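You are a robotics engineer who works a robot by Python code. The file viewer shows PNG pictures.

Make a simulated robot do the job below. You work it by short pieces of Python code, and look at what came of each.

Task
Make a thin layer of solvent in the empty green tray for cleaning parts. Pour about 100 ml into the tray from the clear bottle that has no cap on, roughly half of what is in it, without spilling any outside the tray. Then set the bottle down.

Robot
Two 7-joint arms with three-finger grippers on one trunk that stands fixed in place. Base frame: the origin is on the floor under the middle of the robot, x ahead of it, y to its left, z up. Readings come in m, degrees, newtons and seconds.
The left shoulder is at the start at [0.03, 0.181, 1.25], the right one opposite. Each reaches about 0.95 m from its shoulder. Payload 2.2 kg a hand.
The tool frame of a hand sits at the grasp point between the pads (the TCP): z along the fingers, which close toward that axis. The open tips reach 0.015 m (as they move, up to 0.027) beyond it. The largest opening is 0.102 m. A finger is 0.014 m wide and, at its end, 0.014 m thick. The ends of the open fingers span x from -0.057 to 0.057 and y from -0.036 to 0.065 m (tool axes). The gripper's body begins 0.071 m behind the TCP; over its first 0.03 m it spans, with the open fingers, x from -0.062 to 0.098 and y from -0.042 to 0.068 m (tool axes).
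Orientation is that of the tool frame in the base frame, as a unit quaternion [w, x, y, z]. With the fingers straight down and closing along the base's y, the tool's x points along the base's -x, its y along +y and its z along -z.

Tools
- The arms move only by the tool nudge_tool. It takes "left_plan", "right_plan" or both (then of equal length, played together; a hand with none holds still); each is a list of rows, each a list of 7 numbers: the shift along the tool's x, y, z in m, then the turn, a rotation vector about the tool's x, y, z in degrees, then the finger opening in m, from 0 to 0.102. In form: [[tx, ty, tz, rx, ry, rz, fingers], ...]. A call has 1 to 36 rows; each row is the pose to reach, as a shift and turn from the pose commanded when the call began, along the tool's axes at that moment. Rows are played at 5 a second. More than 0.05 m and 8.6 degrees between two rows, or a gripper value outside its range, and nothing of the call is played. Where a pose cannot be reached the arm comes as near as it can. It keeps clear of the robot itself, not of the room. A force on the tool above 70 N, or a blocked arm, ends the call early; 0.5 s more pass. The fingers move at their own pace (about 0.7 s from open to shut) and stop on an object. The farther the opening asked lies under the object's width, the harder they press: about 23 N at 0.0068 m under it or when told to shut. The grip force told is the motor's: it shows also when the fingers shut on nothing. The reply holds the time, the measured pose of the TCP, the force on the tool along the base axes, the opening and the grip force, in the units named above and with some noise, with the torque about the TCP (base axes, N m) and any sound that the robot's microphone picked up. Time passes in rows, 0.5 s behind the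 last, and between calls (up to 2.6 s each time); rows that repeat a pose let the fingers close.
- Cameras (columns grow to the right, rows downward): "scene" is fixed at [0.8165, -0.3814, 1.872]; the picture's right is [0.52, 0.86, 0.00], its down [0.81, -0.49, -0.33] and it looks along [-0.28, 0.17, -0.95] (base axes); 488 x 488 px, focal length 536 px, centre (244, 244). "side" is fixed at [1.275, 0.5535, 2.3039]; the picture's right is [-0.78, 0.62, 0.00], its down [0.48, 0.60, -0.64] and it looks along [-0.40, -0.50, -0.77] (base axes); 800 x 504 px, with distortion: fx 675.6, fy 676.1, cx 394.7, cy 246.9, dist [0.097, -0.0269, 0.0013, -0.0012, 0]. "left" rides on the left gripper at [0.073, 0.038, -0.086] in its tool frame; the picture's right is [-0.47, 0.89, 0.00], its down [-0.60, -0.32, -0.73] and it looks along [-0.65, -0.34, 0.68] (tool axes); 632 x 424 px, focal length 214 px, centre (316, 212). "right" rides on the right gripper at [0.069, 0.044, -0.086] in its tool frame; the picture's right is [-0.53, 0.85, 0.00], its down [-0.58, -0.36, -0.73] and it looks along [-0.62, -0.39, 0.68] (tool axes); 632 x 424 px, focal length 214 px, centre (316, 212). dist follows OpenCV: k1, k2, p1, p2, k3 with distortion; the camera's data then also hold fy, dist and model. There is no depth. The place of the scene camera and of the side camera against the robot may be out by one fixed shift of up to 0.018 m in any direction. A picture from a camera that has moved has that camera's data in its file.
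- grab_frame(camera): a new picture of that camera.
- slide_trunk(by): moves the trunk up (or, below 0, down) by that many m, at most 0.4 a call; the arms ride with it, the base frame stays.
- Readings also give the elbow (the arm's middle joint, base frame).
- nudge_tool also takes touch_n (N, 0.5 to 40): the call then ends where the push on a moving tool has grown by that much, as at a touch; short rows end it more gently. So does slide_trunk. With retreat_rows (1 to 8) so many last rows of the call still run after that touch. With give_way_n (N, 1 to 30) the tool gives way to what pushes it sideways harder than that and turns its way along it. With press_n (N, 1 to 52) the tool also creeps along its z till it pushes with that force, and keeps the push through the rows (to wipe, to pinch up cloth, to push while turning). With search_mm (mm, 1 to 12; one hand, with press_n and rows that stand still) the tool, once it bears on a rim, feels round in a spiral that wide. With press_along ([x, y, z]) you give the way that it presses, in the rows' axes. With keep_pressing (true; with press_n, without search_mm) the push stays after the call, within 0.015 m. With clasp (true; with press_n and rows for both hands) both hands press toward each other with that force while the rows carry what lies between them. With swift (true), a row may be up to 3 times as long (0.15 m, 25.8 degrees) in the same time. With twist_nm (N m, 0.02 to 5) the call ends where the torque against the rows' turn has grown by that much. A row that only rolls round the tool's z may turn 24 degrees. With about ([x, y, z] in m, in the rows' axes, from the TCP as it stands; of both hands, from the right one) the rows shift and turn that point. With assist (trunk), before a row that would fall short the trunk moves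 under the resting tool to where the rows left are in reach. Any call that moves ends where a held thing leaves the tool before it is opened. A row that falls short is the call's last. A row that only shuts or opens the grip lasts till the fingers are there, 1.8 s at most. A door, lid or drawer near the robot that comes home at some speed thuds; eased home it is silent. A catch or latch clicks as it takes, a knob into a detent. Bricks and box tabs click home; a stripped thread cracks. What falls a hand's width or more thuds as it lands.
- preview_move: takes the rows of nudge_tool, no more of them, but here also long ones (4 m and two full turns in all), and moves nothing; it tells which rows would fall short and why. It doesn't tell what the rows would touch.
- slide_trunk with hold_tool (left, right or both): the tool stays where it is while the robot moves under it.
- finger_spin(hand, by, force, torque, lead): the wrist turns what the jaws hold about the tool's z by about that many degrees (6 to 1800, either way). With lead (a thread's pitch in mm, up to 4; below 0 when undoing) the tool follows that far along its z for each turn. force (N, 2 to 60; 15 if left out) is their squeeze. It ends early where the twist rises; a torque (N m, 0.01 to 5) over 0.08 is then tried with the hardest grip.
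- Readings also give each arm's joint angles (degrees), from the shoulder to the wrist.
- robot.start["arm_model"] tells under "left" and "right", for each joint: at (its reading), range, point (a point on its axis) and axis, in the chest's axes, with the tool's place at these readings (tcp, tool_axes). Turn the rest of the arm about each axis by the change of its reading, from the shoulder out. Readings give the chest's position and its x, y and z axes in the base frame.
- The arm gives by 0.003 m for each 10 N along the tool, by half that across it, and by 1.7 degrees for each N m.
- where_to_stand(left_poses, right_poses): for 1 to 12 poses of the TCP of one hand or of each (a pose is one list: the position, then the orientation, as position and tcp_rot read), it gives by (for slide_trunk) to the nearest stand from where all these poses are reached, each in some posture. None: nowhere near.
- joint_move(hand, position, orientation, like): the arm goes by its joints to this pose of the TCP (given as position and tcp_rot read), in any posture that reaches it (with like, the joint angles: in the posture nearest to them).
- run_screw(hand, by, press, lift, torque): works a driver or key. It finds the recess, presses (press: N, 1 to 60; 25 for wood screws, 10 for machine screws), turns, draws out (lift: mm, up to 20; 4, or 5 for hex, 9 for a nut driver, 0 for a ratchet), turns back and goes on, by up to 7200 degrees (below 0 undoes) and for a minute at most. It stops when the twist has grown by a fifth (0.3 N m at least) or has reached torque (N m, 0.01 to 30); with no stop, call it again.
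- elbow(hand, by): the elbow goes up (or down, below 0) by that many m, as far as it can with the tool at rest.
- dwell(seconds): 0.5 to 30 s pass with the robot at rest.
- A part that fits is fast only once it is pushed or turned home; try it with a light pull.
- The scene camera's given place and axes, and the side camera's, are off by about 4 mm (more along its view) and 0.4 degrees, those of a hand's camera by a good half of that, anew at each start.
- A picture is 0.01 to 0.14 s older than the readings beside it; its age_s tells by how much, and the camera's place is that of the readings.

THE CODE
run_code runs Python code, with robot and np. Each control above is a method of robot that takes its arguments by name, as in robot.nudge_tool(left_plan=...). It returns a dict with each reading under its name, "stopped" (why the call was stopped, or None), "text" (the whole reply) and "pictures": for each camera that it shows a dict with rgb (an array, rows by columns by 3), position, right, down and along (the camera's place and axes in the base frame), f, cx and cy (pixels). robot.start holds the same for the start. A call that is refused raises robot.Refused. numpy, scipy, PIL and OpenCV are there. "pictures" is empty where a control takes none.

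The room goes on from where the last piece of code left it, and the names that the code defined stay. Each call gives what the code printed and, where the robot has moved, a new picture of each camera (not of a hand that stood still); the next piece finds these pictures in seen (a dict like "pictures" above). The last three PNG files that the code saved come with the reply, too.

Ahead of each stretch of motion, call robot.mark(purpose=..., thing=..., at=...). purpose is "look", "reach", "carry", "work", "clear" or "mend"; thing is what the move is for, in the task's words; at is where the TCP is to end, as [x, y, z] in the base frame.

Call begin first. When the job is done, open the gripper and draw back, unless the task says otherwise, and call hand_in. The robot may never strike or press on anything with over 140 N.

Request:
begin()

```text
The code runs in /workdir/runs/start0.
t: 0.0
left_position: [0.5903, -0.0032, 1.2793]
left_tcp_rot: [-0.001, 0.0, 1.0, 0.001]
left_wrist_force: [0.0, 0.0, 0.7]
left_ft_torque: [0.01, 0.0, -0.01]
left_opening: 0.0997
left_grasp_force: 0.1
left_joint angles: [-25.2, 43.0, -4.2, 70.2, -18.4, 80.2, 29.8]
left_elbow: [0.2794, 0.1592, 1.5328]
right_position: [0.34, -0.406, 1.2314]
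right_tcp_rot: [0.0, 0.0, 1.0, 0.0]
right_wrist_force: [-0.5, -0.5, 0.4]
right_ft_torque: [0.02, 0.01, 0.02]
right_opening: 0.0997
right_grasp_force: 0.1
right_joint angles: [24.1, -5.6, 0.4, 118.1, -21.1, 60.2, -14.7]
right_elbow: [0.0323, -0.3096, 1.6044]
trunk travel left (down, up): [-0.335, 0.205]
chest position: [0.0031, -0.0021, 1.2484]
chest axes: [[1.0, -0.0002, -0.0027], [0.0002, 1.0, 0.0013], [0.0027, -0.0013, 1.0]]
at 0 s; pictures: scene, right, left, side
```

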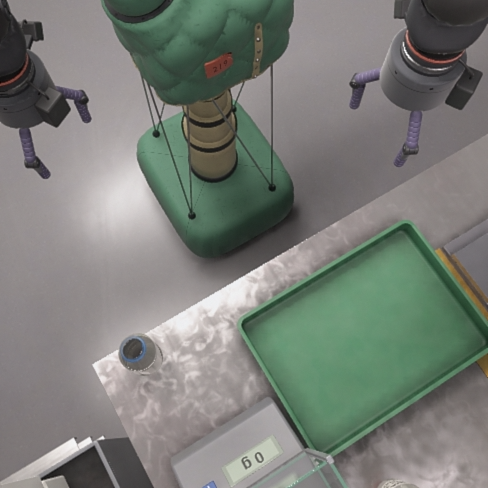

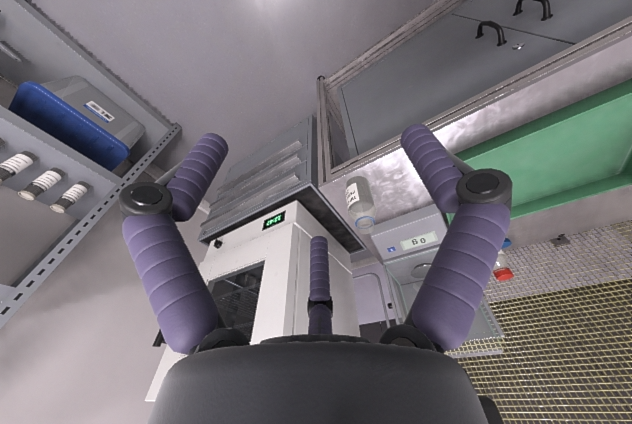

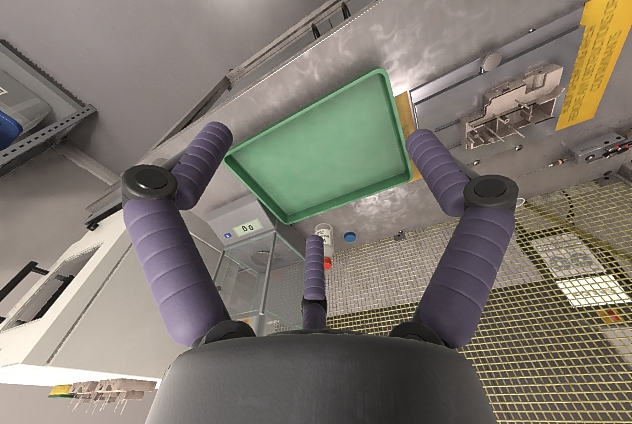

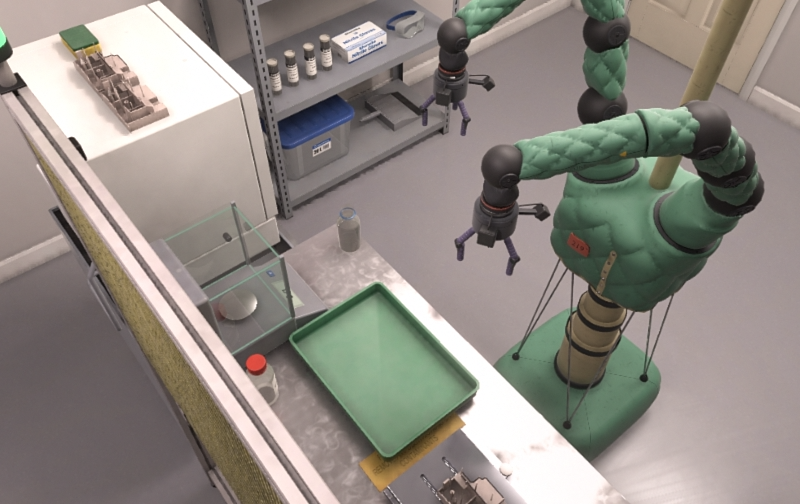

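```python
from PIL import Image
import cv2
S=robot.start
for k,v in S.items():
    if k not in('pictures',): print(k, v)
for c,p in S['pictures'].items():
    print(c,{k:v for k,v in p.items() if k!='rgb'})
def crop(p,box,s,name):
    im=Image.fromarray(p['rgb']).crop(box)
    im=im.resize((im.width*s,im.height*s),Image.BICUBIC); im.save(name)
P=S['pictures']
crop(P['scene'],(90,305,190,405),9,'a.png')
crop(P['side'],(310,190,390,270),11,'b.png')
crop(P['right'],(320,160,400,240),11,'c.png')
```

```text
stopped None
text t: 0.0
left_position: [0.5903, -0.0032, 1.2793]
left_tcp_rot: [-0.001, 0.0, 1.0, 0.001]
left_wrist_force: [0.0, 0.0, 0.7]
left_ft_torque: [0.01, 0.0, -0.01]
left_opening: 0.0997
left_grasp_force: 0.1
left_joint angles: [-25.2, 43.0, -4.2, 70.2, -18.4, 80.2, 29.8]
left_elbow: [0.2794, 0.1592, 1.5328]
right_position: [0.34, -0.406, 1.2314]
right_tcp_rot: [0.0, 0.0, 1.0, 0.0]
right_wrist_force: [-0.5, -0.5, 0.4]
right_ft_torque: [0.02, 0.01, 0.02]
right_opening: 0.0997
right_grasp_force: 0.1
right_joint angles: [24.1, -5.6, 0.4, 118.1, -21.1, 60.2, -14.7]
right_elbow: [0.0323, -0.3096, 1.6044]
trunk travel left (down, up): [-0.335, 0.205]
chest position: [0.0031, -0.0021, 1.2484]
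chest axes: [[1.0, -0.0002, -0.0027], [0.0002, 1.0, 0.0013], [0.0027, -0.0013, 1.0]]
t 0.0
left_position [0.5903, -0.0032, 1.2793]
left_tcp_rot [-0.001, 0.0, 1.0, 0.001]
left_wrist_force [0.0, 0.0, 0.7]
left_ft_torque [0.01, 0.0, -0.01]
left_opening 0.0997
left_grasp_force 0.1
left_joint angles [-25.2, 43.0, -4.2, 70.2, -18.4, 80.2, 29.8]
left_elbow [0.2794, 0.1592, 1.5328]
right_position [0.34, -0.406, 1.2314]
right_tcp_rot [0.0, 0.0, 1.0, 0.0]
right_wrist_force [-0.5, -0.5, 0.4]
right_ft_torque [0.02, 0.01, 0.02]
right_opening 0.0997
right_grasp_force 0.1
right_joint angles [24.1, -5.6, 0.4, 118.1, -21.1, 60.2, -14.7]
right_elbow [0.0323, -0.3096, 1.6044]
trunk travel left (down, up) [-0.335, 0.205]
chest position [0.0031, -0.0021, 1.2484]
chest axes [[1.0, -0.0002, -0.0027], [0.0002, 1.0, 0.0013], [0.0027, -0.0013, 1.0]]
arm_model {'left': {'at': [-25.21, 43.05, -4.16, 70.18, -18.37, 80.19, 29.81], 'range': [[-129.0, 129.0], [-84.0, 118.0], [-26.0, 95.0], [2.0, 147.0], [-164.0, 164.0], [-115.0, 115.0], [-172.0, 172.0]], 'point': [[0.0271, 0.1252, -0.1561], [0.0267, 0.1828, 0.0012], [0.1419, 0.1788, 0.1487], [0.2746, 0.1619, 0.285], [0.3804, 0.115, 0.3022], [0.5814, -0.0002, 0.2633], [0.5817, -0.0003, 0.1933]], 'axis': [[-0.0025, 0.3441, 0.939], [0.4268, 0.8495, -0.3102], [0.4268, 0.8495, -0.3102], [0.4268, 0.8495, -0.3102], [-0.8556, 0.4904, 0.1659], [0.4974, 0.8675, 0.0007], [-0.0043, 0.0016, 1.0]], 'slides': [False, False, False, False, False, False, False], 'tcp': [0.5824, -0.0006, 0.0348], 'tool_axes': [[-1.0, 0.0003, -0.0043], [0.0003, 1.0, -0.0016], [0.0043, -0.0016, -1.0]]}, 'right': {'at': [24.09, -5.59, 0.44, 118.09, -21.06, 60.24, -14.66], 'range': [[-129.0, 129.0], [-84.0, 118.0], [-26.0, 95.0], [2.0, 147.0], [-164.0, 164.0], [-115.0, 115.0], [-172.0, 172.0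]], 'point': [[0.0271, -0.1224, -0.1558], [0.0266, -0.1797, 0.0016], [0.0095, -0.2363, 0.1792], [0.0283, -0.3093, 0.3548], [0.1348, -0.3513, 0.3312], [0.3327, -0.403, 0.2155], [0.333, -0.4031, 0.1455]], 'axis': [[0.0025, 0.3417, -0.9398], [0.4073, 0.858, 0.3131], [0.4073, 0.858, 0.3131], [0.4073, 0.858, 0.3131], [0.8421, -0.2201, -0.4924], [0.2531, 0.9674, 0.0003], [0.0046, -0.0009, -1.0]], 'slides': [False, False, False, False, False, False, False], 'tcp': [0.3338, -0.4032, -0.013], 'tool_axes': [[-1.0, 0.0, -0.0046], [0.0001, 1.0, -0.0009], [0.0046, -0.0009, -1.0]]}}
scene {'position': array([ 0.8165, -0.3814,  1.872 ]), 'right': array([0.5169, 0.856 , 0.    ]), 'down': array([ 0.8092, -0.4886, -0.3263]), 'along': array([-0.2794,  0.1687, -0.9453]), 'f': 535.7, 'cx': 244.0, 'cy': 244.0, 'age_s': 0.034}
right {'position': array([ 0.2695, -0.3629,  1.3167]), 'right': array([0.5342, 0.8454, 0.002 ]), 'down': array([ 0.5767, -0.3661,  0.7303]), 'along': array([ 0.6181, -0.3891, -0.6831]), 'f': 213.9, 'cx': 316.0, 'cy': 212.0, 'age_s': 0.044}
left {'position': array([0.5175, 0.0324, 1.366 ]), 'right': array([4.662e-01, 8.846e-01, 3.000e-04]), 'down': array([ 0.6046, -0.3189,  0.7298]), 'along': array([ 0.6457, -0.3401, -0.6836]), 'f': 213.9, 'cx': 316.0, 'cy': 212.0, 'age_s': 0.02}
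side {'position': array([1.275 , 0.5535, 2.3039]), 'right': array([-0.7844,  0.6203,  0.    ]), 'down': array([ 0.4752,  0.6009, -0.6427]), 'along': array([-0.3987, -0.5041, -0.7661]), 'f': 675.6, 'cx': 394.7, 'cy': 246.9, 'fy': 676.1, 'dist': array([ 0.097 , -0.0269,  0.0013, -0.0012,  0.    ]), 'model': 'radial', 'age_s': 0.033}
at 0 s; pictures: a.png, b.png, c.png
```

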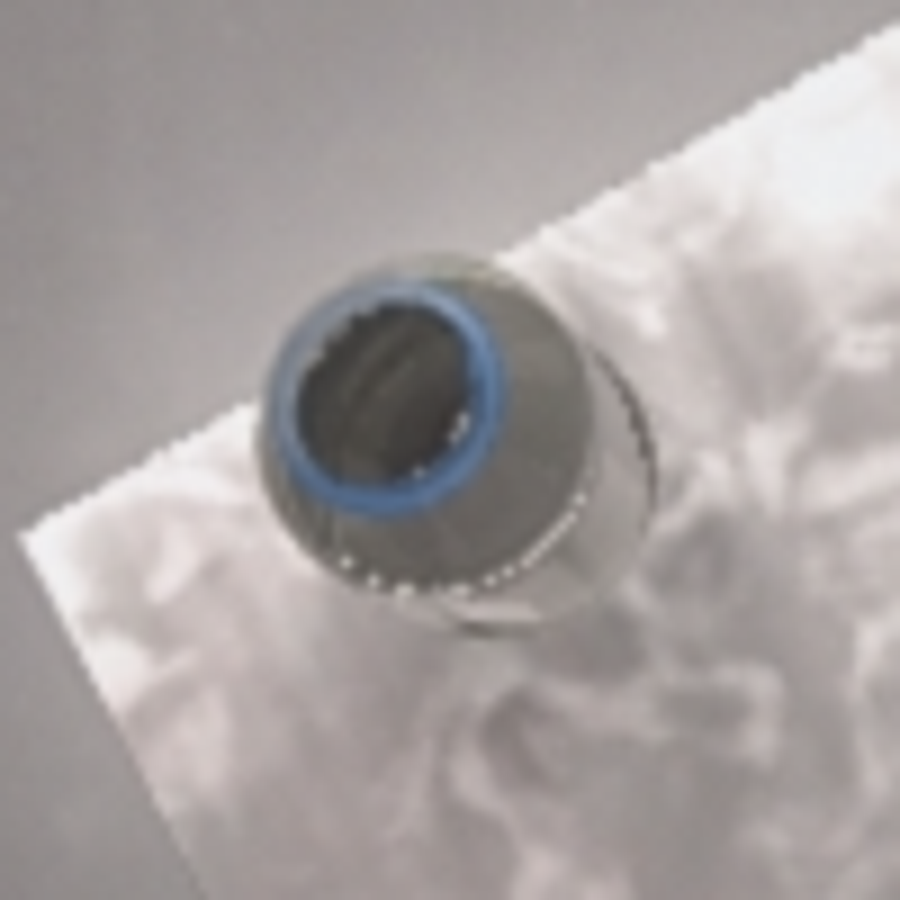

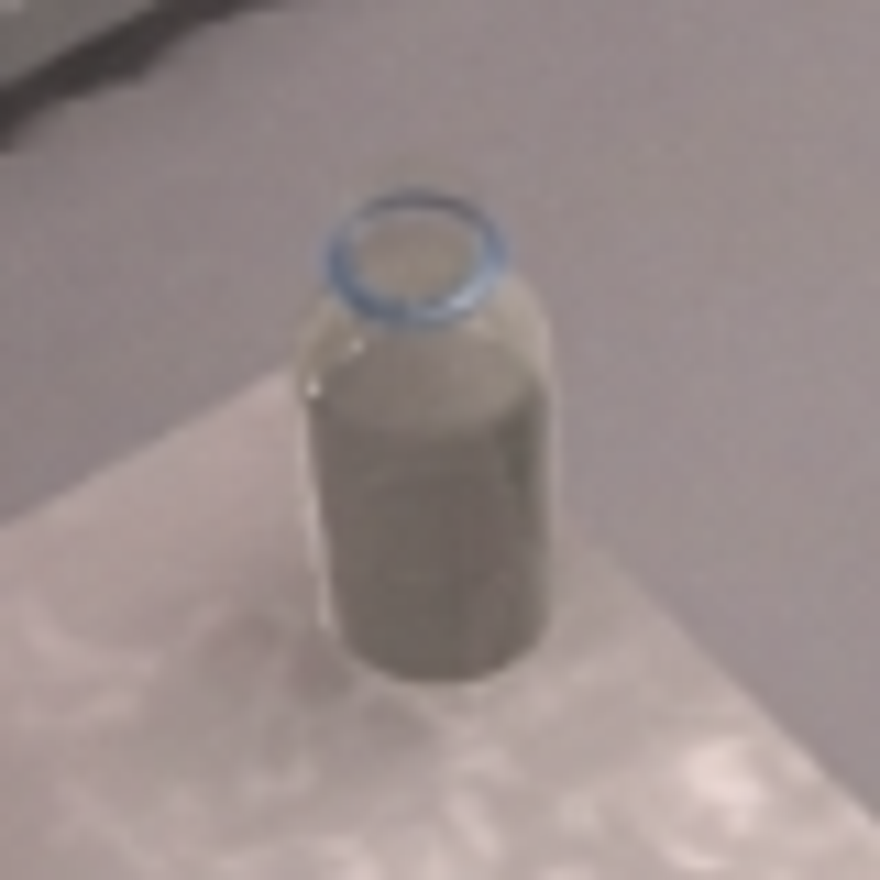

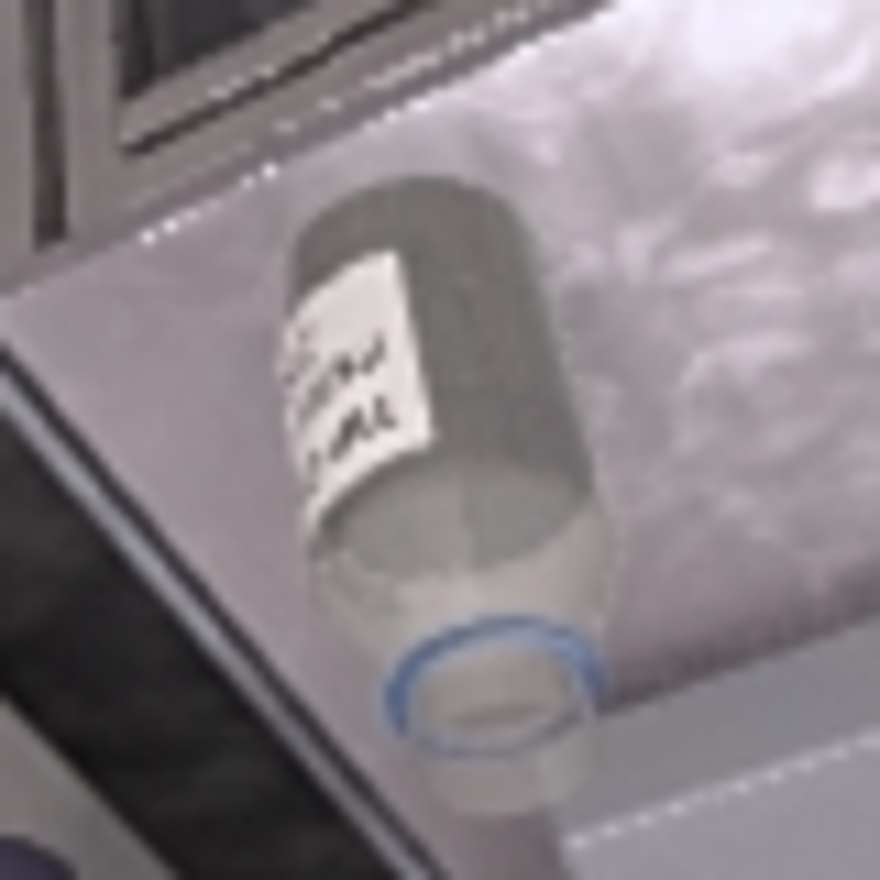

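```python
from scipy.spatial.transform import Rotation as Rot
def ray(p,u,v):
    fx=p['f']; fy=p.get('fy',fx)
    if 'dist' in p:
        K=np.array([[fx,0,p['cx']],[0,fy,p['cy']],[0,0,1]])
        x,y=cv2.undistortPoints(np.array([[[u,v]]],float),K,np.array(p['dist'])).ravel()
    else:
        x=(u-p['cx'])/fx; y=(v-p['cy'])/fy
    d=np.array(p['right'])*x+np.array(p['down'])*y+np.array(p['along'])
    return np.array(p['position']),d/np.linalg.norm(d)
def proj(p,X):
    X=np.atleast_2d(X)-np.array(p['position'])
    z=X@p['along']; x=X@p['right']/z; y=X@p['down']/z
    if 'dist' in p:
        k1,k2,p1,p2,k3=p['dist']; r2=x*x+y*y; s=1+k1*r2+k2*r2**2+k3*r2**3
        x,y=x*s+2*p1*x*y+p2*(r2+2*x*x), y*s+p1*(r2+2*y*y)+2*p2*x*y
    return np.c_[p['cx']+p['f']*x,p['cy']+p.get('fy',p['f'])*y]
def tri(obs):
    A=np.zeros((3,3));b=np.zeros(3);R=[]
    for p,u,v in obs:
        o,d=ray(p,u,v);M=np.eye(3)-np.outer(d,d);A+=M;b+=M@o;R.append((o,M))
    X=np.linalg.solve(A,b)
    return X,[round(float(np.linalg.norm(M@(X-o))),4) for o,M in R]
def onz(p,u,v,z):
    o,d=ray(p,u,v);return o+d*(z-o[2])/d[2]
print('ring',tri([(P['scene'],90+388/9,305+398/9),(P['side'],310+417/11,190+258/11),(P['right'],320+495/11,160+688/11)]))
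print('ring',tri([(P['scene'],90+388/9,305+398/9),(P['side'],310+417/11,190+258/11)]))
crop(P['scene'],(160,200,488,488),4,'a.png')
crop(P['side'],(140,180,540,504),3,'b.png')
crop(P['left'],(200,40,460,300),4,'c.png')
```

```text
ring (array([ 0.62621313, -0.46487758,  1.01356969]), [0.0061, 0.004, 0.0034])
ring (array([ 0.62009335, -0.47206229,  0.99792843]), [0.0006, 0.0006])
at 0 s; pictures: a.png, b.png, c.png
```

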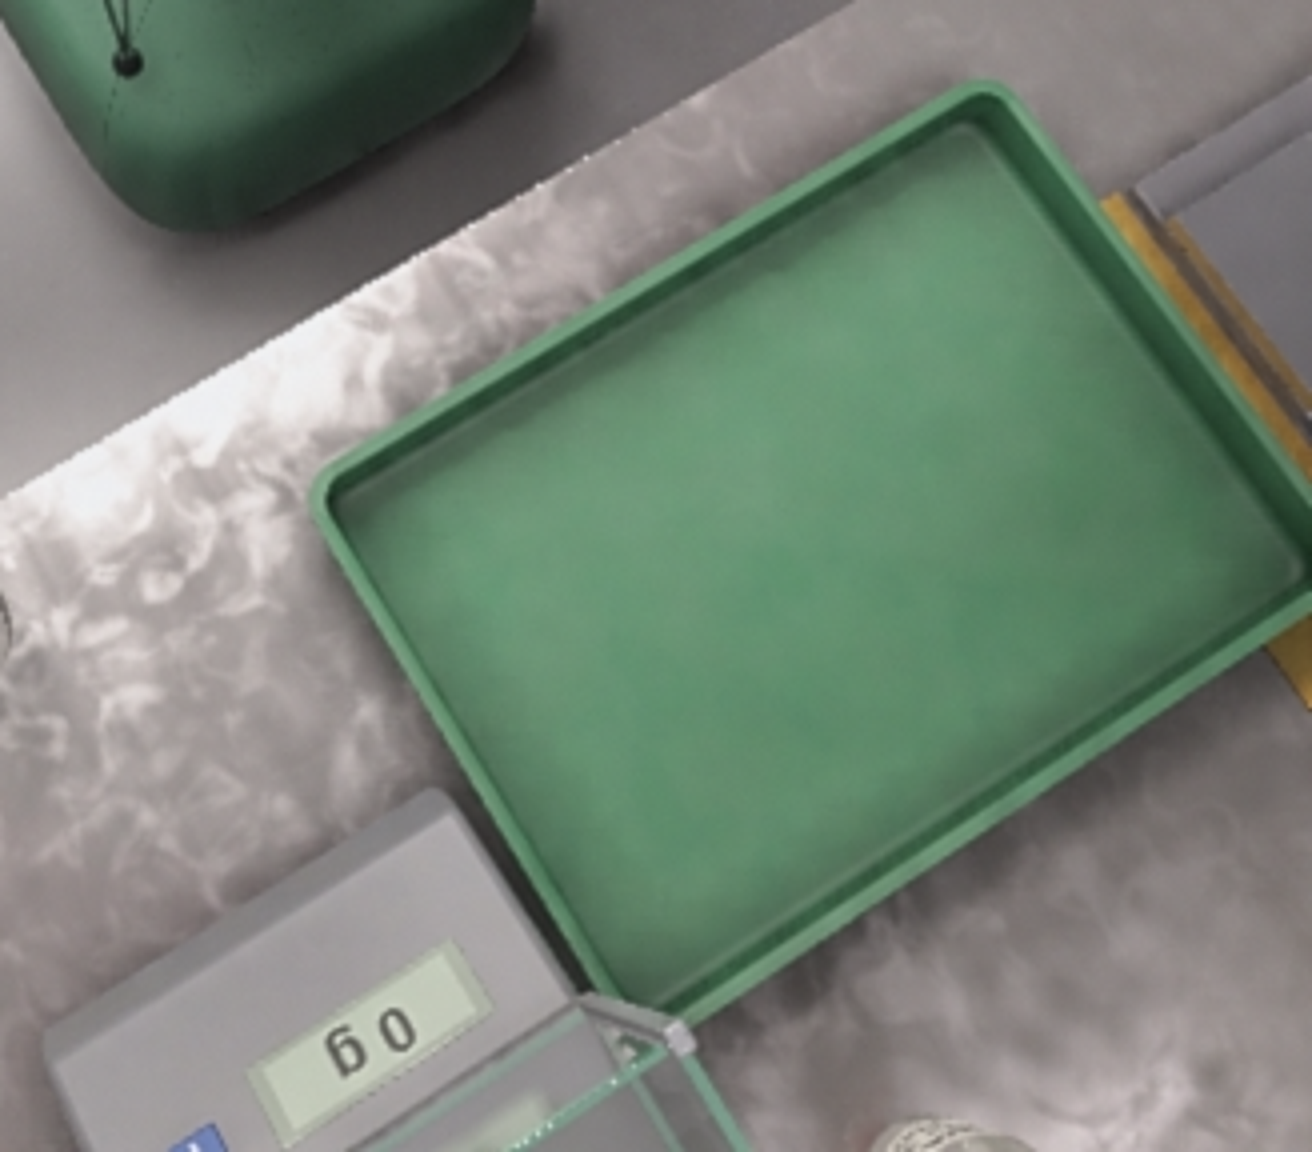

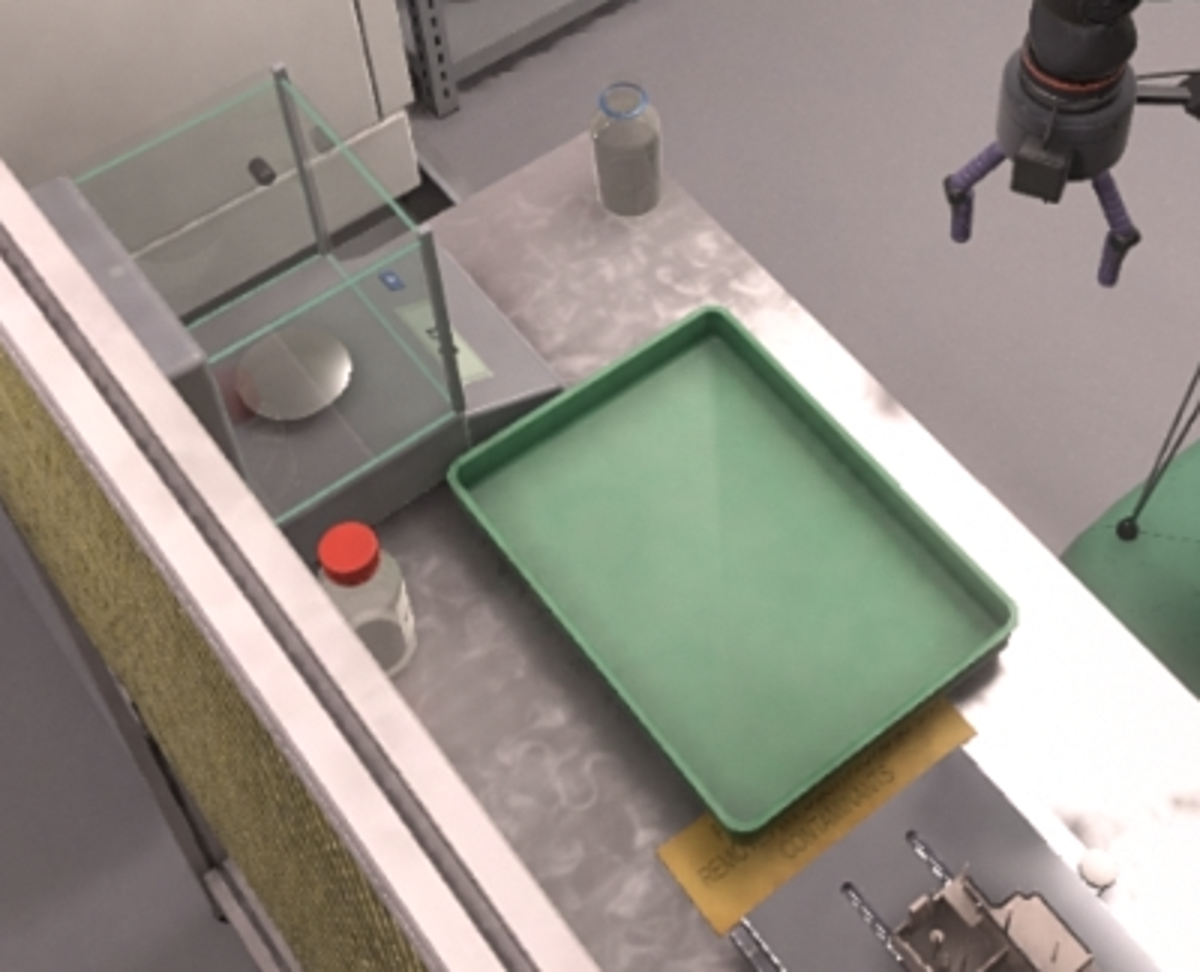

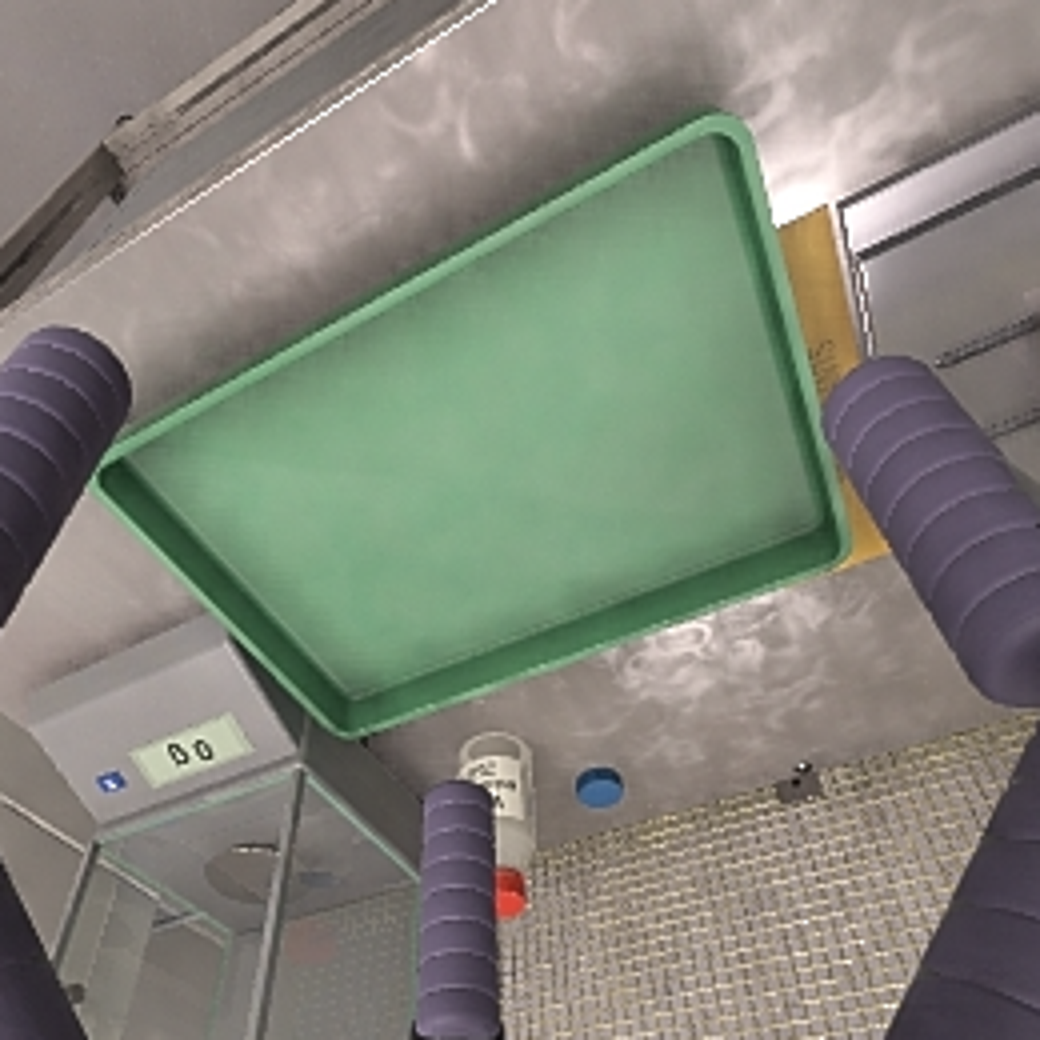

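```python
from scipy.optimize import least_squares
sc=lambda x,y:('scene',160+x/4,200+y/4)
sd=lambda x,y:('side',140+x/3,180+y/3)
lf=lambda x,y:('left',200+x/4,40+y/4)
pts={'A':[sc(990,90),sd(1013,615),lf(735,122)],
'B':[sc(320,493),sd(711,311),lf(100,478)],
'C':[sd(452,472),lf(345,735)],
'D':[sd(742,831),lf(845,560)],
'ring':[('scene',90+388/9,305+398/9),('side',310+417/11,190+258/11),('right',320+495/11,160+688/11)],
'disp':[sc(370,1042),lf(192,752),('right',421,241)],
'post_base':[sc(583,1000),sd(460,412),lf(302,765)],
'post_top':[sc(680,1035),sd(424,230)],
'button':[sd(391,280),lf(110,782),('right',391.5,249.5)],
}
names=list(pts)
def cams(sh):
    C={k:dict(v) for k,v in P.items()}
    C['scene']['position']=P['scene']['position']+sh[:3]+sh[3:6]
    C['side']['position']=P['side']['position']+sh[:3]+sh[6:9]
    return C
def res(x):
    C=cams(x[:9]); r=[]
    for i,n in enumerate(names):
        X=x[9+3*i:12+3*i]
        for c,u,v in pts[n]: r+=list(proj(C[c],X)[0]-[u,v])
    r+=list(x[:3]/0.012)+list(x[3:9]/0.006)
    return np.array(r)
x0=np.r_[np.zeros(9),np.concatenate([tri([(P[c],u,v) for c,u,v in pts[n]])[0] for n in names])]
o=least_squares(res,x0)
print(o.x[:9].round(4),np.abs(o.fun).max())
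for i,n in enumerate(names): print(n,o.x[9+3*i:12+3*i].round(4),x0[9+3*i:12+3*i].round(4))
C=cams(o.x[:9])
crop(P['right'],(280,120,520,380),5,'a.png')
crop(P['side'],(400,0,680,300),4,'b.png')
crop(P['scene'],(0,0,488,488),2,'c.png')
```

```text
[ 0.      0.0063  0.013   0.0029  0.0053  0.003  -0.0029 -0.0037  0.0003] 1.603301690481402
A [0.6616 0.0871 0.9406] [0.6626 0.0828 0.9238]
B [ 0.6645 -0.2836  0.9388] [ 0.6657 -0.2925  0.9234]
C [ 0.9238 -0.2845  0.9397] [ 0.928  -0.2856  0.9343]
D [0.9244 0.0889 0.9414] [0.9293 0.0892 0.9369]
ring [ 0.6233 -0.4605  1.0201] [ 0.6262 -0.4649  1.0136]
disp [ 0.8675 -0.3822  0.9568] [ 0.8658 -0.3857  0.9567]
post_base [ 0.8978 -0.3023  0.9799] [ 0.9005 -0.309   0.9698]
post_top [ 0.9    -0.3003  1.2094] [ 0.8985 -0.3111  1.1849]
button [ 0.8656 -0.466   0.9565] [ 0.8694 -0.466   0.9529]
at 0 s; pictures: a.png, b.png, c.png
```

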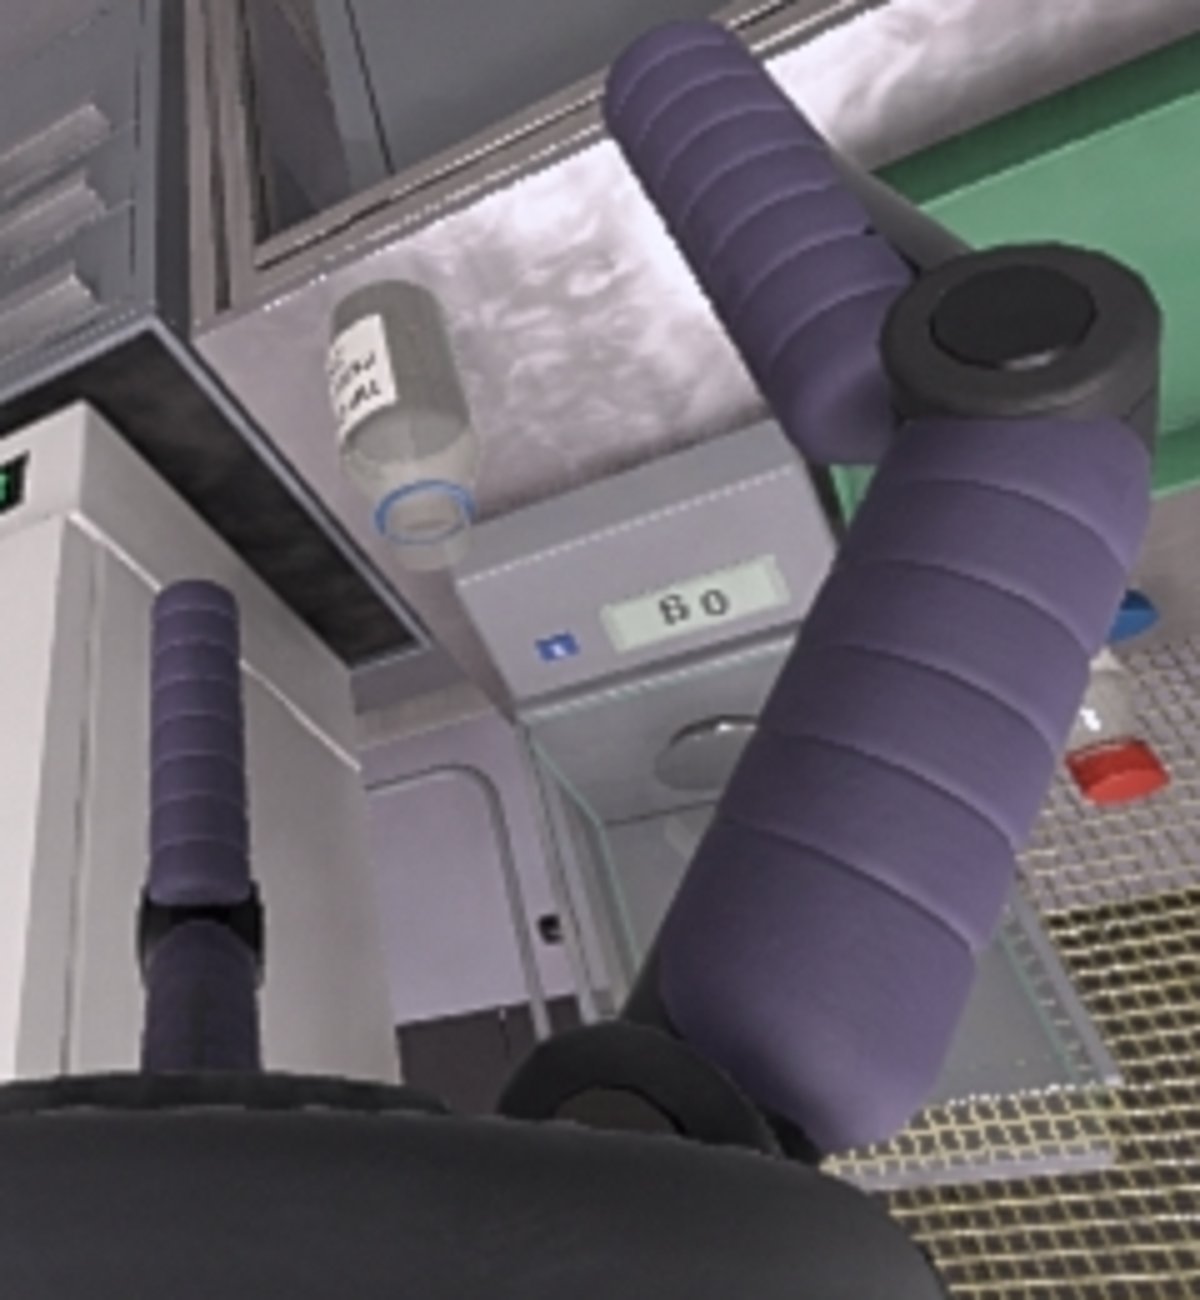

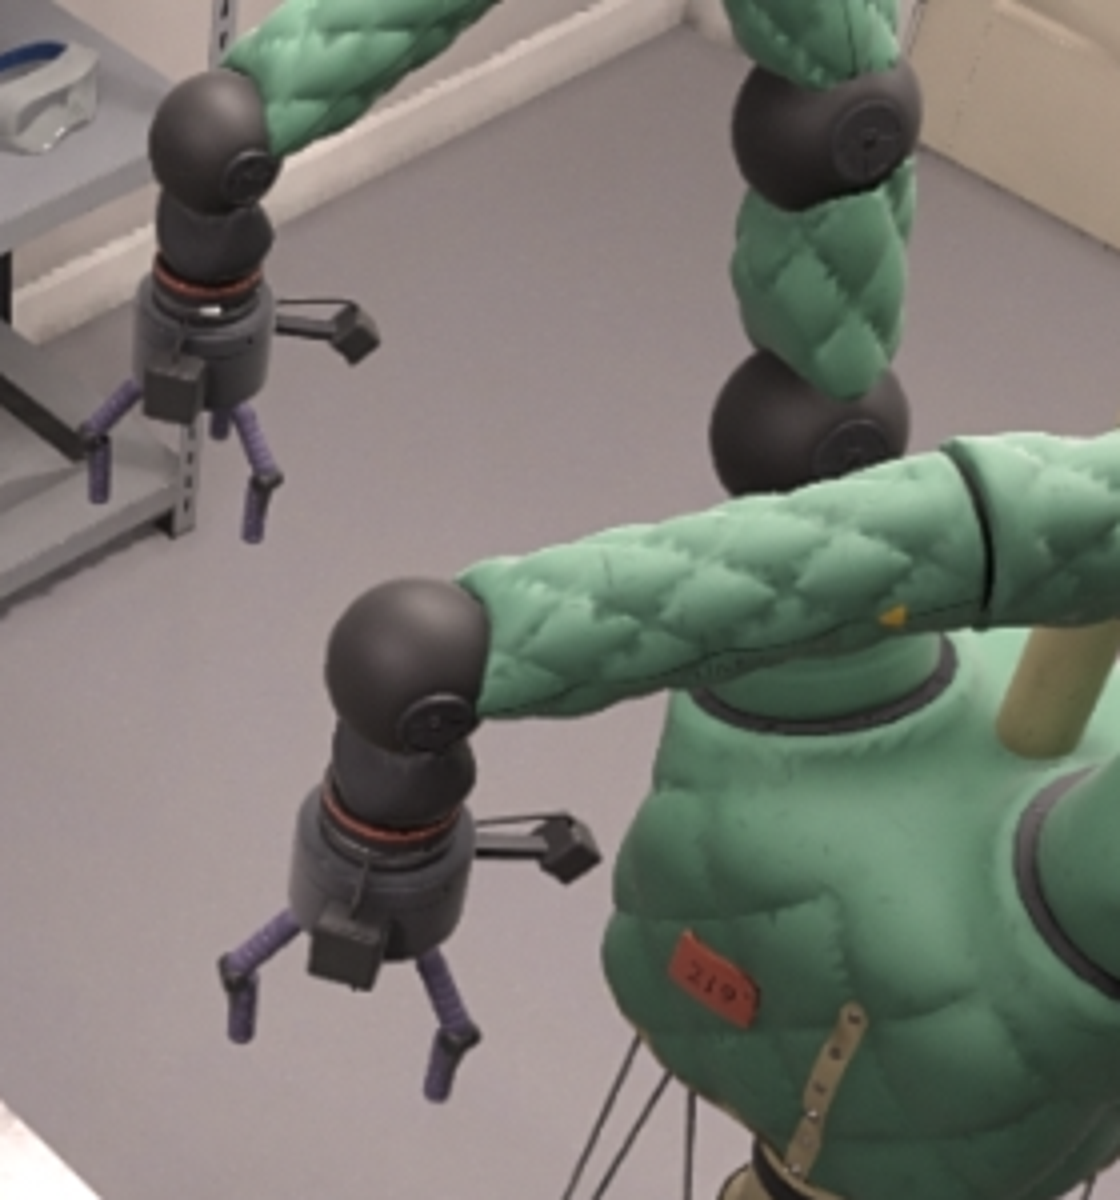

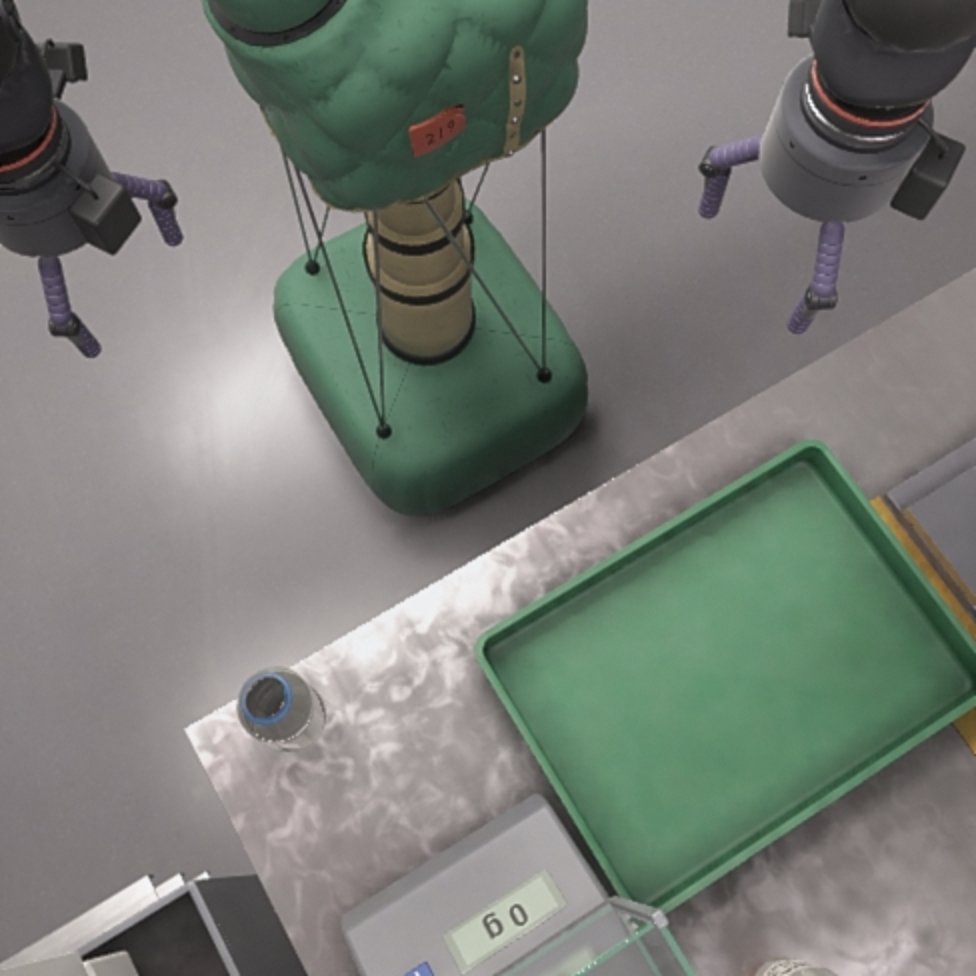

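```python
def avg(cam,n=8):
    ims=[];
    for i in range(n):
        r=robot.grab_frame(camera=cam); p=r['pictures'][cam]; ims.append(p['rgb'].astype(float))
    p=dict(p); p['rgb']=np.mean(ims,0).round().astype(np.uint8); return p,r
PA={}
for c in ['scene','side','right']:
    PA[c],r=avg(c)
print(r['text'])
print('corner',tri([(C['scene'],90+20/9,305+537/9),(C['right'],280+192/5,120+338/5)]))
print('paper',tri([(C['scene'],160+1118/4,200+195/4),(C['side'],140+977/3,180+735/3),(C['left'],200+828/4,40+205/4)]))
def crop2(p,box,s,name,gain=1.0,circles=None,cam=None):
    a=p['rgb'][box[1]:box[3],box[0]:box[2]].astype(float)
    m=a.mean(); a=np.clip((a-m)*gain+128,0,255).astype(np.uint8)
    a=cv2.resize(a,None,fx=s,fy=s,interpolation=cv2.INTER_CUBIC)
    if circles:
        for X,col in circles:
            uv=(proj(cam or p,X)-box[:2])*s
            cv2.polylines(a,[uv.round().astype(np.int32)],False,col,1,cv2.LINE_AA)
    Image.fromarray(a).save(name)
crop2(PA['scene'],(105,320,175,390),14,'a.png',1.8)
crop2(PA['side'],(315,192,385,262),14,'b.png',3)
crop2(PA['right'],(325,170,395,240),14,'c.png',2.2)
```

```text
taken
corner (array([ 0.58056275, -0.55053722,  0.88977142]), [0.0005, 0.0005])
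paper (array([0.73172969, 0.12634495, 0.89925207]), [0.001, 0.0012, 0.0018])
at 0 s; pictures: a.png, b.png, c.png
```

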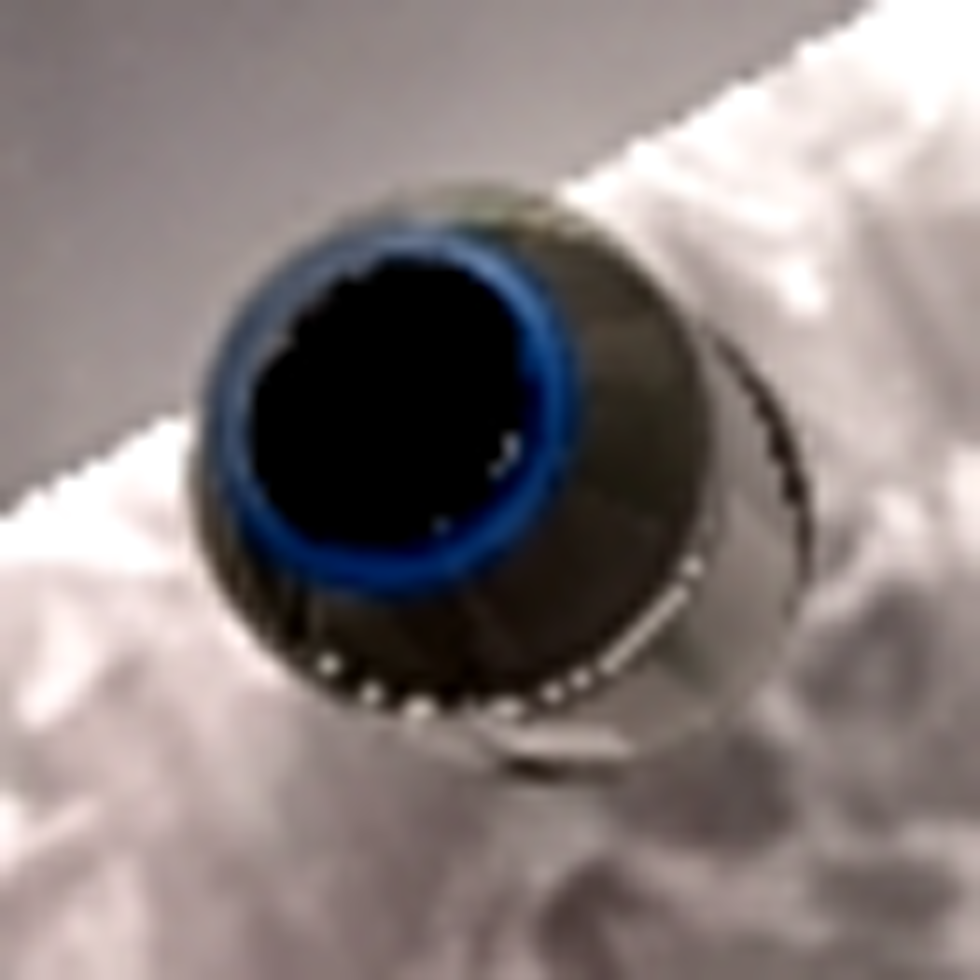

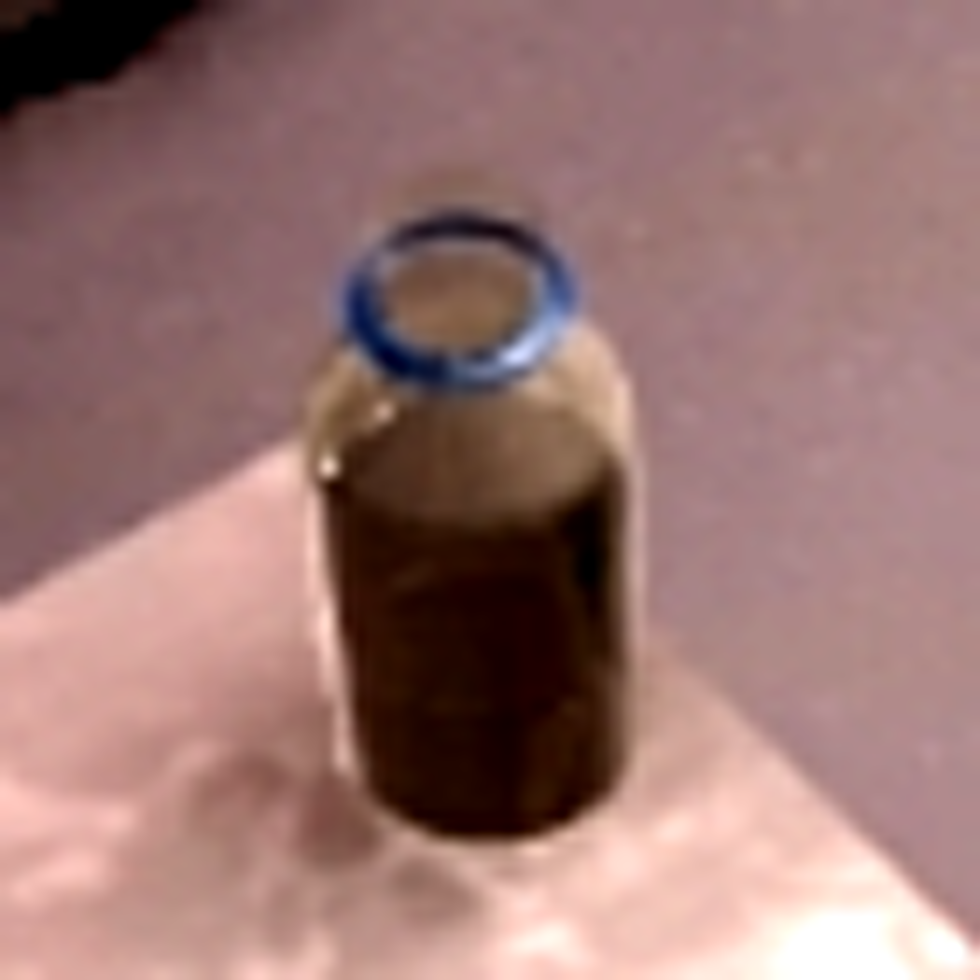

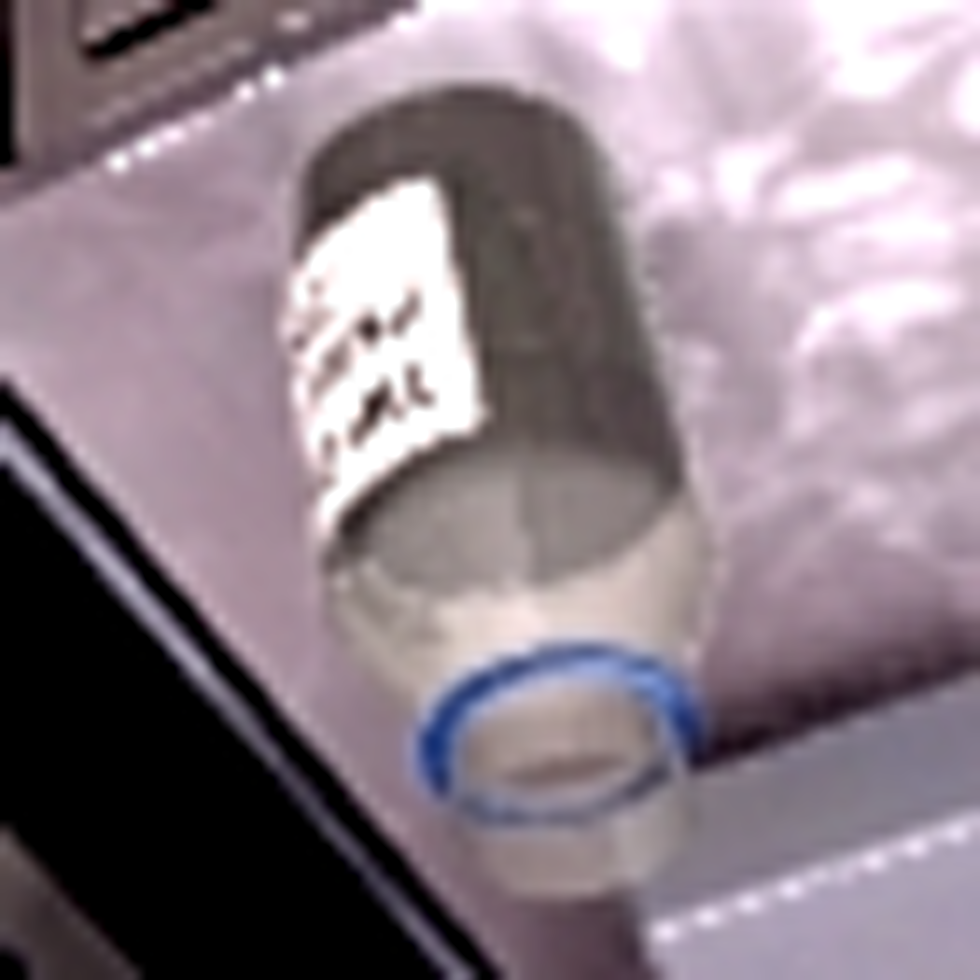

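```python
def circ(c,r,z,n=60):
    t=np.linspace(0,2*np.pi,n); return np.c_[c[0]+r*np.cos(t),c[1]+r*np.sin(t),np.full(n,z)]
bc=np.array([0.6233,-0.4605])
M=[(circ(bc,0.031,0.90),(255,0,0)),(circ(bc,0.028,0.982),(0,255,0)),(circ(bc,0.031,0.995),(255,255,0)),(circ(bc,0.021,1.02),(0,255,255)),(circ(bc,0.016,1.038),(255,0,255))]
crop2(PA['scene'],(105,320,175,390),14,'a.png',1.2,M,C['scene'])
crop2(PA['side'],(315,192,385,262),14,'b.png',2.5,M,C['side'])
crop2(PA['right'],(325,170,395,240),14,'c.png',2,M,C['right'])
```

```text
at 0 s; pictures: a.png, b.png, c.png
```

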